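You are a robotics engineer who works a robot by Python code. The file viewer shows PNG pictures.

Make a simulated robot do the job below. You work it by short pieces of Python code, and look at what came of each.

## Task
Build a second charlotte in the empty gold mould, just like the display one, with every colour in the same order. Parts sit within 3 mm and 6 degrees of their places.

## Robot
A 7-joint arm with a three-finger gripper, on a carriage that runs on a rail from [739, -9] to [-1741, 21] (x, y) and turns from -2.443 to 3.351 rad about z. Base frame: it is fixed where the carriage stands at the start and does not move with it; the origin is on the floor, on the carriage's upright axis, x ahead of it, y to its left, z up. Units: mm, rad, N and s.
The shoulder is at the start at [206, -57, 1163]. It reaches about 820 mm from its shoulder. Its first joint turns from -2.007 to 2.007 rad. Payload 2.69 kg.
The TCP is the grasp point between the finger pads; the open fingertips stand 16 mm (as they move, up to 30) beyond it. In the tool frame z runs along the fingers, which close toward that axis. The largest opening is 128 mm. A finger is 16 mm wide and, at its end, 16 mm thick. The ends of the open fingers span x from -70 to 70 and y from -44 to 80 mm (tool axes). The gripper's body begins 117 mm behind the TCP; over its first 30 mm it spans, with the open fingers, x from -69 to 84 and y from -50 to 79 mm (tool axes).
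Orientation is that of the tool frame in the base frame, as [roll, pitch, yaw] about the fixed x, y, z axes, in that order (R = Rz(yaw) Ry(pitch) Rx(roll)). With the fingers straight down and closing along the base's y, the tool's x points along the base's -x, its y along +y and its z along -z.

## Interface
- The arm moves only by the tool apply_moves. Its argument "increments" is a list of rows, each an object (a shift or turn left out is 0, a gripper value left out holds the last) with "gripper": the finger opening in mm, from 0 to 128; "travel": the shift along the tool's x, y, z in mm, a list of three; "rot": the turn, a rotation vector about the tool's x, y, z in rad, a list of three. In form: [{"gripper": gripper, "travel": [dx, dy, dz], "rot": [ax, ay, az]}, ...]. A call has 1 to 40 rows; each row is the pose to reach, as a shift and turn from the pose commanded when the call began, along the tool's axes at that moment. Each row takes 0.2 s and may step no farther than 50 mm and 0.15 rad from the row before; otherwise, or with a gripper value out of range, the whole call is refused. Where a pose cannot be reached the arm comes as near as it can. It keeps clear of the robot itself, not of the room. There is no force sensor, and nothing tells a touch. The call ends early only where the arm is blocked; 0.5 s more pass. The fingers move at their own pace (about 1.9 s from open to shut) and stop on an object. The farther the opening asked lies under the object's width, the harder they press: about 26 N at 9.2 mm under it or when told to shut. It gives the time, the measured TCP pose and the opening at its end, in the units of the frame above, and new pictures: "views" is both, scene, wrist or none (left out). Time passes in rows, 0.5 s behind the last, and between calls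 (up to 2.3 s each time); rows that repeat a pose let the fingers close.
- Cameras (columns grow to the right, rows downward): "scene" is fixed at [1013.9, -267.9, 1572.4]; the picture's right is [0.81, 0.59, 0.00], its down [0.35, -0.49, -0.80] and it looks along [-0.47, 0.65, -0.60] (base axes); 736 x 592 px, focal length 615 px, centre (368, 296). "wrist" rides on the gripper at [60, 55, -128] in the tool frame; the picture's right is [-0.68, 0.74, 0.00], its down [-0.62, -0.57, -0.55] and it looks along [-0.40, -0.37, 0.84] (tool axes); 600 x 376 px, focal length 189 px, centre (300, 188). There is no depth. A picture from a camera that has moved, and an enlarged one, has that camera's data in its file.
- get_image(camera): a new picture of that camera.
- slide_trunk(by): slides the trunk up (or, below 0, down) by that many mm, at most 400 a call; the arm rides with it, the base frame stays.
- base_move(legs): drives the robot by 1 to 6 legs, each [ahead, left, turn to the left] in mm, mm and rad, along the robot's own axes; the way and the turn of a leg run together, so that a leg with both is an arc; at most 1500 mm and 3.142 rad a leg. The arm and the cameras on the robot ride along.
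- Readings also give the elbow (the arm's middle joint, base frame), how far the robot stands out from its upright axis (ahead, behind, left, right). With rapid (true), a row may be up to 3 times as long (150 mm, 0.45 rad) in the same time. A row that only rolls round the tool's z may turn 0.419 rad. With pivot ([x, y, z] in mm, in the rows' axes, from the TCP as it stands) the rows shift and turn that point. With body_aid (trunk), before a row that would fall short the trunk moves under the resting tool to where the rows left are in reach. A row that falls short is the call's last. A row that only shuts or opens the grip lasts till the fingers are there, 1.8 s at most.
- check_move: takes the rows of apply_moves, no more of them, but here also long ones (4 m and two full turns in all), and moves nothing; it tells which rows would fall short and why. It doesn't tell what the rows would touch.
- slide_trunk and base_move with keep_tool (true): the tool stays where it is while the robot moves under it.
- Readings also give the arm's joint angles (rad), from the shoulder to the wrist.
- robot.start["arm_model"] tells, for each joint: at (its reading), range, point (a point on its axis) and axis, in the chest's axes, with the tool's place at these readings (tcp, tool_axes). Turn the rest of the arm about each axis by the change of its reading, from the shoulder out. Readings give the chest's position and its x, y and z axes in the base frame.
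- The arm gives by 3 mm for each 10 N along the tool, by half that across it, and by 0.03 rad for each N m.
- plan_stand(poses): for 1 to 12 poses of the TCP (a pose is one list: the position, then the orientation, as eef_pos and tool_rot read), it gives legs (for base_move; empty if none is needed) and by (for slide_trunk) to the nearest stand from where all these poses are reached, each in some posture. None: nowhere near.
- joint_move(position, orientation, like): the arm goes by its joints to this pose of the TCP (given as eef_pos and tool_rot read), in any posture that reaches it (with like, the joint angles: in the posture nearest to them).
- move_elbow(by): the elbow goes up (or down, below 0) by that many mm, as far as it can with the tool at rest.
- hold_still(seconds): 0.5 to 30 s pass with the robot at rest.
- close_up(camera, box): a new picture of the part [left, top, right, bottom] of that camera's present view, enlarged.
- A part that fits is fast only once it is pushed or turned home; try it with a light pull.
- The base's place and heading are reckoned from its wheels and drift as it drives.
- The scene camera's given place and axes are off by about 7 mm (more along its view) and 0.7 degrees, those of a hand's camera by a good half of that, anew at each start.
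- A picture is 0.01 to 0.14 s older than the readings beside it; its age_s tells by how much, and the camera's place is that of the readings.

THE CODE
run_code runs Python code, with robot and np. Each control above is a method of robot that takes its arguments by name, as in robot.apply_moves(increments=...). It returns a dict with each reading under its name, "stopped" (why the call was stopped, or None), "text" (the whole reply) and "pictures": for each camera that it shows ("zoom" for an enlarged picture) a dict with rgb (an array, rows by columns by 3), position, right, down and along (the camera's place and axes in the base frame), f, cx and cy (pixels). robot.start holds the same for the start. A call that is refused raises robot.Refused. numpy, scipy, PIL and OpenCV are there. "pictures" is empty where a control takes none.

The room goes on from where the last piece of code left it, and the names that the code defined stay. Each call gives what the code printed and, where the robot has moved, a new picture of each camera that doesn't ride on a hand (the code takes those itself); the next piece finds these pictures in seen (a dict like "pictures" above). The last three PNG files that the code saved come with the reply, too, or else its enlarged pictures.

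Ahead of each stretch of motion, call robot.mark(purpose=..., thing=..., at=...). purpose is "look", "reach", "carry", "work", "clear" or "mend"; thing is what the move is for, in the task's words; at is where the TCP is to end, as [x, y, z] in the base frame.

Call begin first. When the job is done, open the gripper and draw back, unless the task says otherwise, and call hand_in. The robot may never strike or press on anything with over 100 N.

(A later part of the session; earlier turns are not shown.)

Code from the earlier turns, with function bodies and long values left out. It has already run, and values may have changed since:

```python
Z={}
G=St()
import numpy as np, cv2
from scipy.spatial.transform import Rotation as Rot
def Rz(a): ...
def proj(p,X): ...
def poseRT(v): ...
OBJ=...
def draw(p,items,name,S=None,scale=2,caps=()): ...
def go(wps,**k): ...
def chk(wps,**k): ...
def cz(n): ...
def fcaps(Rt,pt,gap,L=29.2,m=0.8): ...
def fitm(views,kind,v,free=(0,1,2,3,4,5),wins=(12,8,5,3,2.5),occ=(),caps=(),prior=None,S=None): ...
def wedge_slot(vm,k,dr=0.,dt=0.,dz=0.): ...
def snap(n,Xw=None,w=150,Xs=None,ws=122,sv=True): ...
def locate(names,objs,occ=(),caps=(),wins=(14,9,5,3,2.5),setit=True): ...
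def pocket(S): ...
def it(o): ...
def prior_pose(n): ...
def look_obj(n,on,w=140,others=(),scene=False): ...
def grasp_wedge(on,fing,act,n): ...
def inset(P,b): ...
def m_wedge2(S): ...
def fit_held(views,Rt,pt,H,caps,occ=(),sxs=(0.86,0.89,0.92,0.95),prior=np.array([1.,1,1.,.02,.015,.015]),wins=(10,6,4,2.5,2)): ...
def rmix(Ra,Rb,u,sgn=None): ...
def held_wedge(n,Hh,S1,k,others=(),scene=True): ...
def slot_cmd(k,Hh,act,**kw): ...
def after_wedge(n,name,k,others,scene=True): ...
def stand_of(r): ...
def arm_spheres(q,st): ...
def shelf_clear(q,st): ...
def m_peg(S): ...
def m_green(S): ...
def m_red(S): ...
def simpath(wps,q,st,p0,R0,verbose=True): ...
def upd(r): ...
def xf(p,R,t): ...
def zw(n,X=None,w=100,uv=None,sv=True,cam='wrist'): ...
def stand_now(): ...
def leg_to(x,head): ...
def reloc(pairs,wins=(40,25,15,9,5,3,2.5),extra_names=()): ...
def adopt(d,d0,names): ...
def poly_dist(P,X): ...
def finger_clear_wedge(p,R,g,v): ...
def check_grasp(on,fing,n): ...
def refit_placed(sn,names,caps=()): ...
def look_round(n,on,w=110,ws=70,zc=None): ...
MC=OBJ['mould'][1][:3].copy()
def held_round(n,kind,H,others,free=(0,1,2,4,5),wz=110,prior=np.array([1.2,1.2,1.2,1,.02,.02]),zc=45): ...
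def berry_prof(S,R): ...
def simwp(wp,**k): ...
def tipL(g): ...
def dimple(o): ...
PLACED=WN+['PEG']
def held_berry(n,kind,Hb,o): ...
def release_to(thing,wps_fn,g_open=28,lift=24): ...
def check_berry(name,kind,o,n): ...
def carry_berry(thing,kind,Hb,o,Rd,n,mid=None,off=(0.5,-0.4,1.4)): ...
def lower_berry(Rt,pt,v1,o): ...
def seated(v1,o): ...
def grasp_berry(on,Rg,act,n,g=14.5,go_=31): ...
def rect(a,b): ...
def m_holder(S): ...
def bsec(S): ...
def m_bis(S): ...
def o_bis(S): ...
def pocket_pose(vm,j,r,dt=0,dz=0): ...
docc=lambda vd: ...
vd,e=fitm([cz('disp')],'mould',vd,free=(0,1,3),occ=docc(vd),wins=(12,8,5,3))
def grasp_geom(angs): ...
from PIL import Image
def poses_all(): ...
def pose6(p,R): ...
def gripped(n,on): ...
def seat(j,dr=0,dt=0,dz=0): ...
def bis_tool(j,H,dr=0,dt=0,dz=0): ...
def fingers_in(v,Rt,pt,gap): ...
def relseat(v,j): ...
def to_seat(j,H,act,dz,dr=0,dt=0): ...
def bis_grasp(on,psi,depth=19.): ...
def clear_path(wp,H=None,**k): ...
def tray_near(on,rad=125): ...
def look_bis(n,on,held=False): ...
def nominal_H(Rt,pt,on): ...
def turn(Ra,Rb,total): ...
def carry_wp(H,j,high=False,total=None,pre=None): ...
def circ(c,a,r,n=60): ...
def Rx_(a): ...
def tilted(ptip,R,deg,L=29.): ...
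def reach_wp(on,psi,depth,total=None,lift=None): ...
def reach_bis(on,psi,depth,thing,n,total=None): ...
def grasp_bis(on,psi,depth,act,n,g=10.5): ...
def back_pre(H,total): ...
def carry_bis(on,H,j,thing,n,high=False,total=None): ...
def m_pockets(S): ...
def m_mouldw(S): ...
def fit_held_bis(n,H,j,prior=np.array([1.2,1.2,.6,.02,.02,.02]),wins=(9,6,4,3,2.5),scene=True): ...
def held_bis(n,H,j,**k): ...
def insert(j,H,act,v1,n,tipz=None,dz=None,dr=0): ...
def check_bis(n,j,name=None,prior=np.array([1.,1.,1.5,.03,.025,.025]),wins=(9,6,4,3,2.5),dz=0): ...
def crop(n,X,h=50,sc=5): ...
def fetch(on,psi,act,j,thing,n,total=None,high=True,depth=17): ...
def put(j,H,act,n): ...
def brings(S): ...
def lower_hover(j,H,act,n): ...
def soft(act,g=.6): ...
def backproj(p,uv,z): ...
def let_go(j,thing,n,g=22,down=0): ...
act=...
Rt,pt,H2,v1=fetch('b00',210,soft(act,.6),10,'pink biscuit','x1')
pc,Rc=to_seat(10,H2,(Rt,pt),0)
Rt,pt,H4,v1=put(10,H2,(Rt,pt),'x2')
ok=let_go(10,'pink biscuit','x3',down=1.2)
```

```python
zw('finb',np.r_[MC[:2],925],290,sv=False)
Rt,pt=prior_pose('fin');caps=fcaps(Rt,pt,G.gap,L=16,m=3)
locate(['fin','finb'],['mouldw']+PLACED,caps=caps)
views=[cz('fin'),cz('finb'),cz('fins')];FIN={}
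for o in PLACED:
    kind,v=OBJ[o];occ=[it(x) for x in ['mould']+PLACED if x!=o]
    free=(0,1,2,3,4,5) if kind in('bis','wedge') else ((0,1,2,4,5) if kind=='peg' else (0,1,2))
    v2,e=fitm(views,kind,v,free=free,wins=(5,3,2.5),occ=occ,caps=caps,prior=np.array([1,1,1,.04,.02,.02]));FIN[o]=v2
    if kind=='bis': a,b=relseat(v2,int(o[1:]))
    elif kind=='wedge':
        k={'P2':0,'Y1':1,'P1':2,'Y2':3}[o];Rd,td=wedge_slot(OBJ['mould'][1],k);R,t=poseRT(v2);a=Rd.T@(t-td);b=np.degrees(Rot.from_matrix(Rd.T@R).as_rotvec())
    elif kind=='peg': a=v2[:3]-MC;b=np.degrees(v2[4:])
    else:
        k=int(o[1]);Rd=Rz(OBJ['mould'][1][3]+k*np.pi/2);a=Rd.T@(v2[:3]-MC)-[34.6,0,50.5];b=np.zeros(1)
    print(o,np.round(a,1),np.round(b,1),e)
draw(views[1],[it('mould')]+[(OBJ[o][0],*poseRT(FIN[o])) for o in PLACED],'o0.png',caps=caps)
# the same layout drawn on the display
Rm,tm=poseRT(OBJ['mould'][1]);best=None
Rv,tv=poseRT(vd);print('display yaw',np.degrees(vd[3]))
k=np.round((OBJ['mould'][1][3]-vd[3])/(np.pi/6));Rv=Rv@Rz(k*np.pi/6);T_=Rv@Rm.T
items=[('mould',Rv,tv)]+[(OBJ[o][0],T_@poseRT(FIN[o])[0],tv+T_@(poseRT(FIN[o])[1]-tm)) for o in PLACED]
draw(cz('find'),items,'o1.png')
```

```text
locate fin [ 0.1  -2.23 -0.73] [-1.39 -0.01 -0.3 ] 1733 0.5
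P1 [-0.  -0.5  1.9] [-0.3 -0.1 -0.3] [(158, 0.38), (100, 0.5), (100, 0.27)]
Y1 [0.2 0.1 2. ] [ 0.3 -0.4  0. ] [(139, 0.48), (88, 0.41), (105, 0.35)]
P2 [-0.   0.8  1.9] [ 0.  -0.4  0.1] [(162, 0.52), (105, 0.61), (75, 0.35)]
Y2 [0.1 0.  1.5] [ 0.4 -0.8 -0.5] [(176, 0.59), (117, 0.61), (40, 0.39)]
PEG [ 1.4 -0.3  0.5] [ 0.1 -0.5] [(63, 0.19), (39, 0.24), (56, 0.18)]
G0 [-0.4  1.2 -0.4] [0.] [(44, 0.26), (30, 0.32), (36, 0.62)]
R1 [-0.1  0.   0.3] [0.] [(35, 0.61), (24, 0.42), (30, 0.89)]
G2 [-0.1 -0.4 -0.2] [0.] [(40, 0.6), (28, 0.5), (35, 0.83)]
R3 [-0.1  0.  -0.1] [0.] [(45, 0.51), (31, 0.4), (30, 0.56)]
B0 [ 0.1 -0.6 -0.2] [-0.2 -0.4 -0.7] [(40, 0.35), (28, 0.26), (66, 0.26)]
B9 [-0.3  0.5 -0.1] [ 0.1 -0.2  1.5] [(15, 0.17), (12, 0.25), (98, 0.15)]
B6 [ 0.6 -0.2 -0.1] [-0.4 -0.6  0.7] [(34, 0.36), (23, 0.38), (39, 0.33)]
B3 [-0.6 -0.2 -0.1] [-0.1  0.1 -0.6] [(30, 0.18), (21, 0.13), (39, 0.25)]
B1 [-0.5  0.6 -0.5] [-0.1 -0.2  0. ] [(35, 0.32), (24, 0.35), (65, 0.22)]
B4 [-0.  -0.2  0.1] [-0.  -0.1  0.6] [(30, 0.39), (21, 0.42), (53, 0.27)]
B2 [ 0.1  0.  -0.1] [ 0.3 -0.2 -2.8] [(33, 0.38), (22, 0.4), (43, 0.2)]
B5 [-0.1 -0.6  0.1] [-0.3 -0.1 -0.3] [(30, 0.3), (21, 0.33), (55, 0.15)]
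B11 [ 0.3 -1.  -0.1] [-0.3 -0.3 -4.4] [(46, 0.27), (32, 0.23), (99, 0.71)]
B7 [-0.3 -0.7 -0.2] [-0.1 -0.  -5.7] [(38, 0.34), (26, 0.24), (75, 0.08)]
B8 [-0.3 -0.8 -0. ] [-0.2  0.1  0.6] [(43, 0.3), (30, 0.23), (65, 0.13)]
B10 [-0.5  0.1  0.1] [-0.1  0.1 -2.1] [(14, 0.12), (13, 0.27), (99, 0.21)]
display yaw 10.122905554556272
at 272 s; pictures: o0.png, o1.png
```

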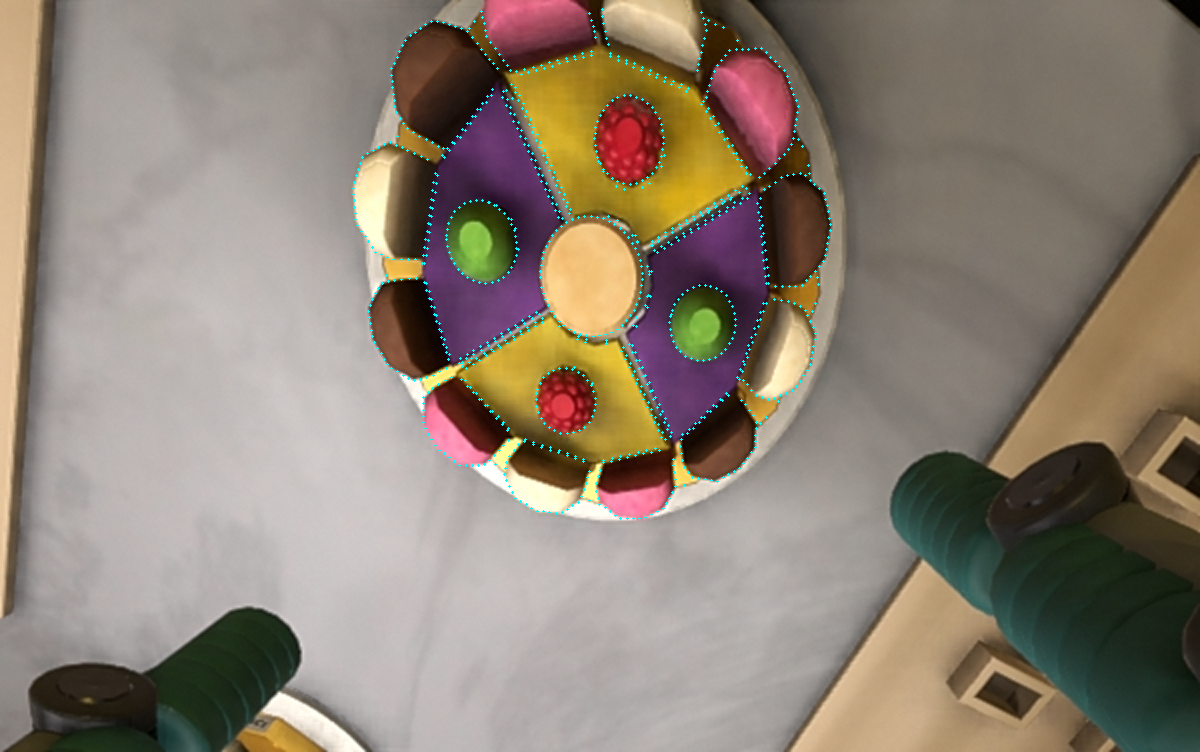

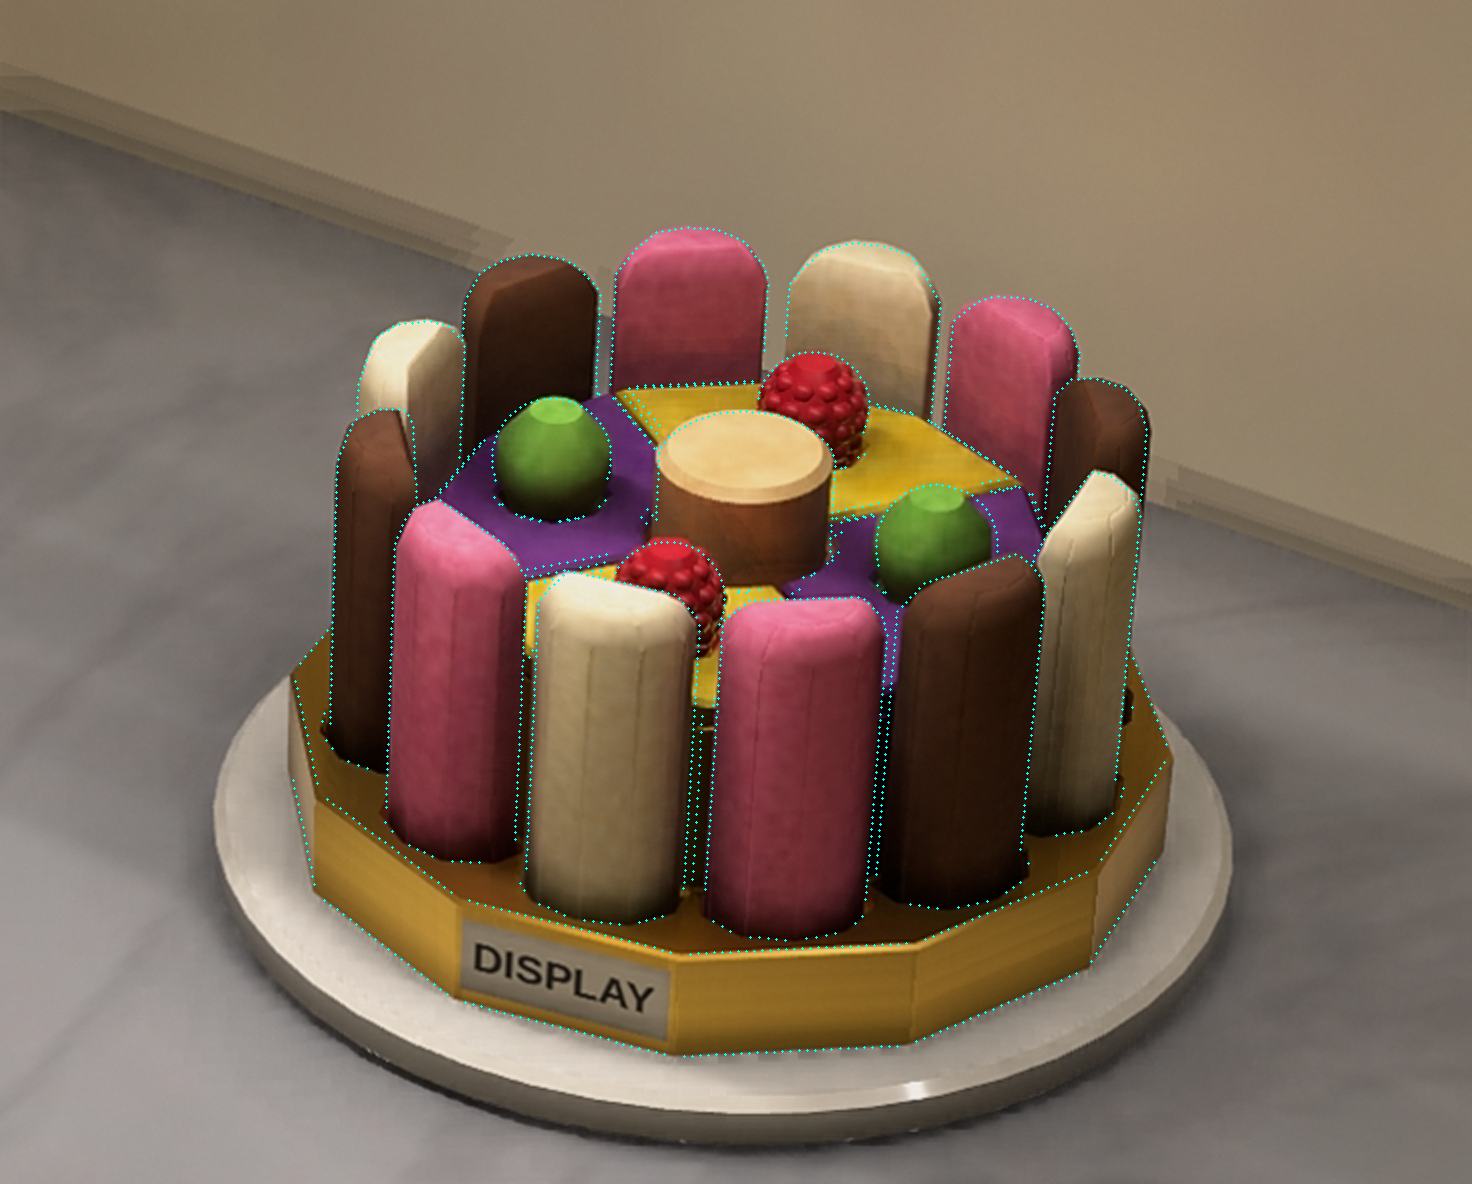

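```python
def rect_top(n,j,z=947.4,half=22,sc=14,gam=.55):
    """picture warped onto the plane of the biscuit tops, in the pocket's frame (radial = right)"""
    p=cz(n);Rd,td=seat(j);g=(np.arange(2*half*sc)/sc-half);xx,yy=np.meshgrid(g,-g)
    X=np.c_[xx.ravel(),yy.ravel(),0*xx.ravel()]@Rd.T+np.r_[td[:2],z];U=proj(p,X).astype(np.float32)-.5
    im=cv2.remap(np.asarray(p['rgb']).astype(np.uint8),U[:,0].reshape(xx.shape),U[:,1].reshape(xx.shape),cv2.INTER_CUBIC)
    im=np.clip((im/255.)**gam*255*1.25-25,0,255).astype(np.uint8)
    for y in range(0,im.shape[0],12): im[y:y+2,int((half-6.5)*sc)]=(0,255,255);im[y:y+2,int((half-3.5)*sc)]=(0,255,255)
    return im
for j in (7,11,2,10):
    Rd,td=seat(j);zw('fz%d'%j,np.r_[td[:2],940],100,sv=False)
Image.fromarray(np.vstack([np.hstack([rect_top('fz7',7),rect_top('w1hz',7)]),np.hstack([rect_top('fz11',11),rect_top('x1hz',11)])])).save('t0.png')
Image.fromarray(np.hstack([rect_top('fz2',2),rect_top('fz10',10)])).save('t1.png')
```

```text
at 272 s; pictures: t0.png, t1.png
```

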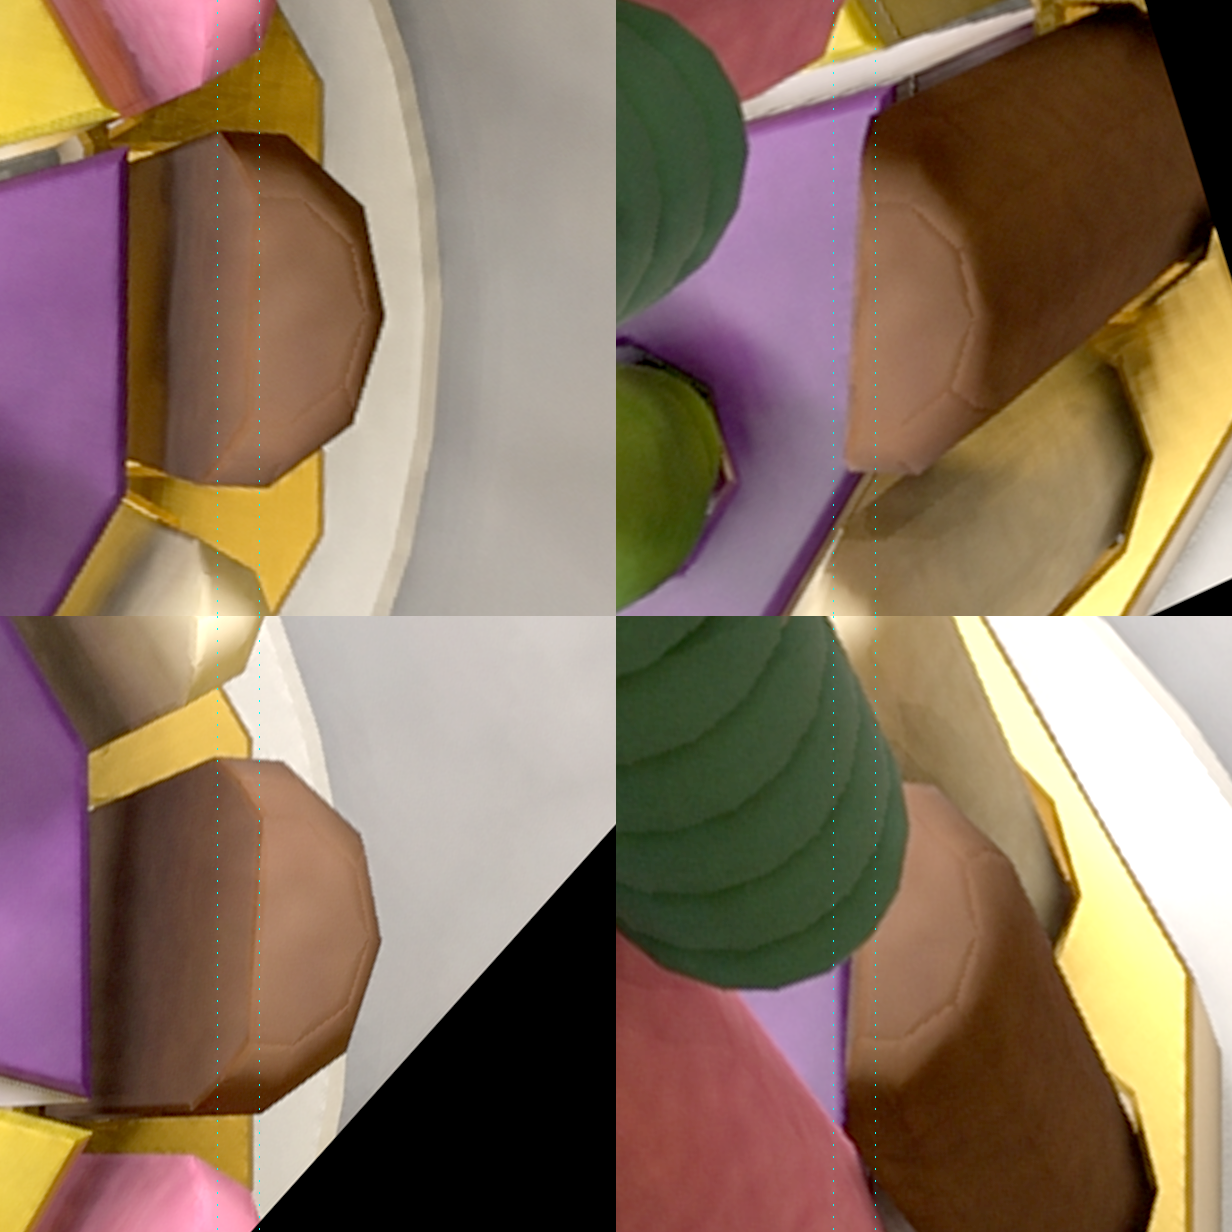

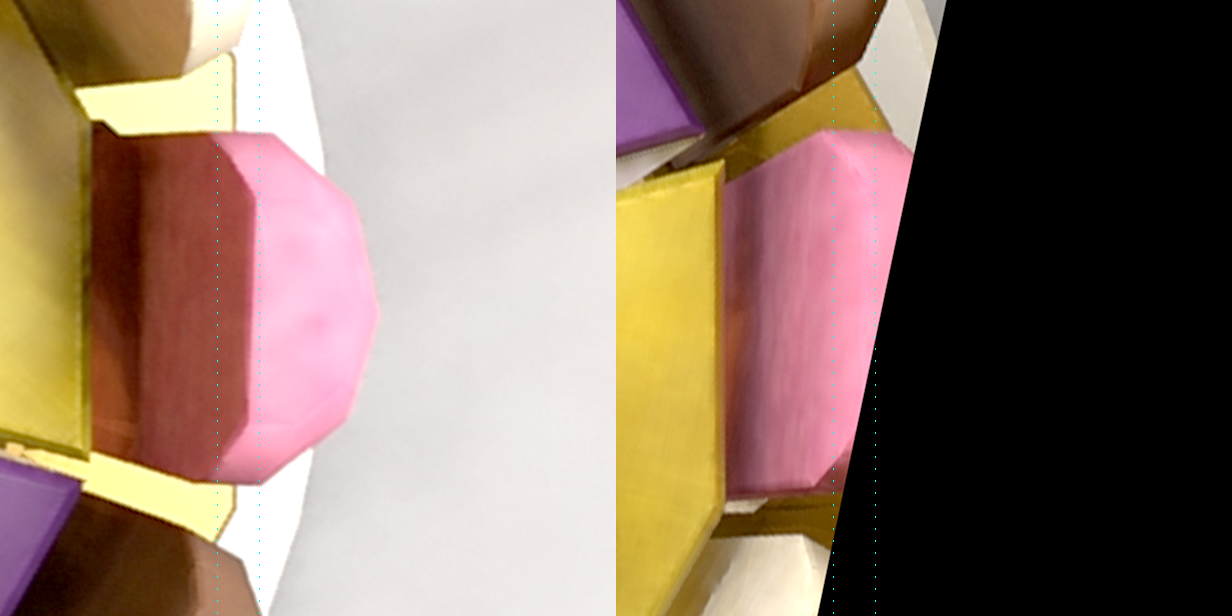

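Request:
hand_in()

```text
Handed in.
```

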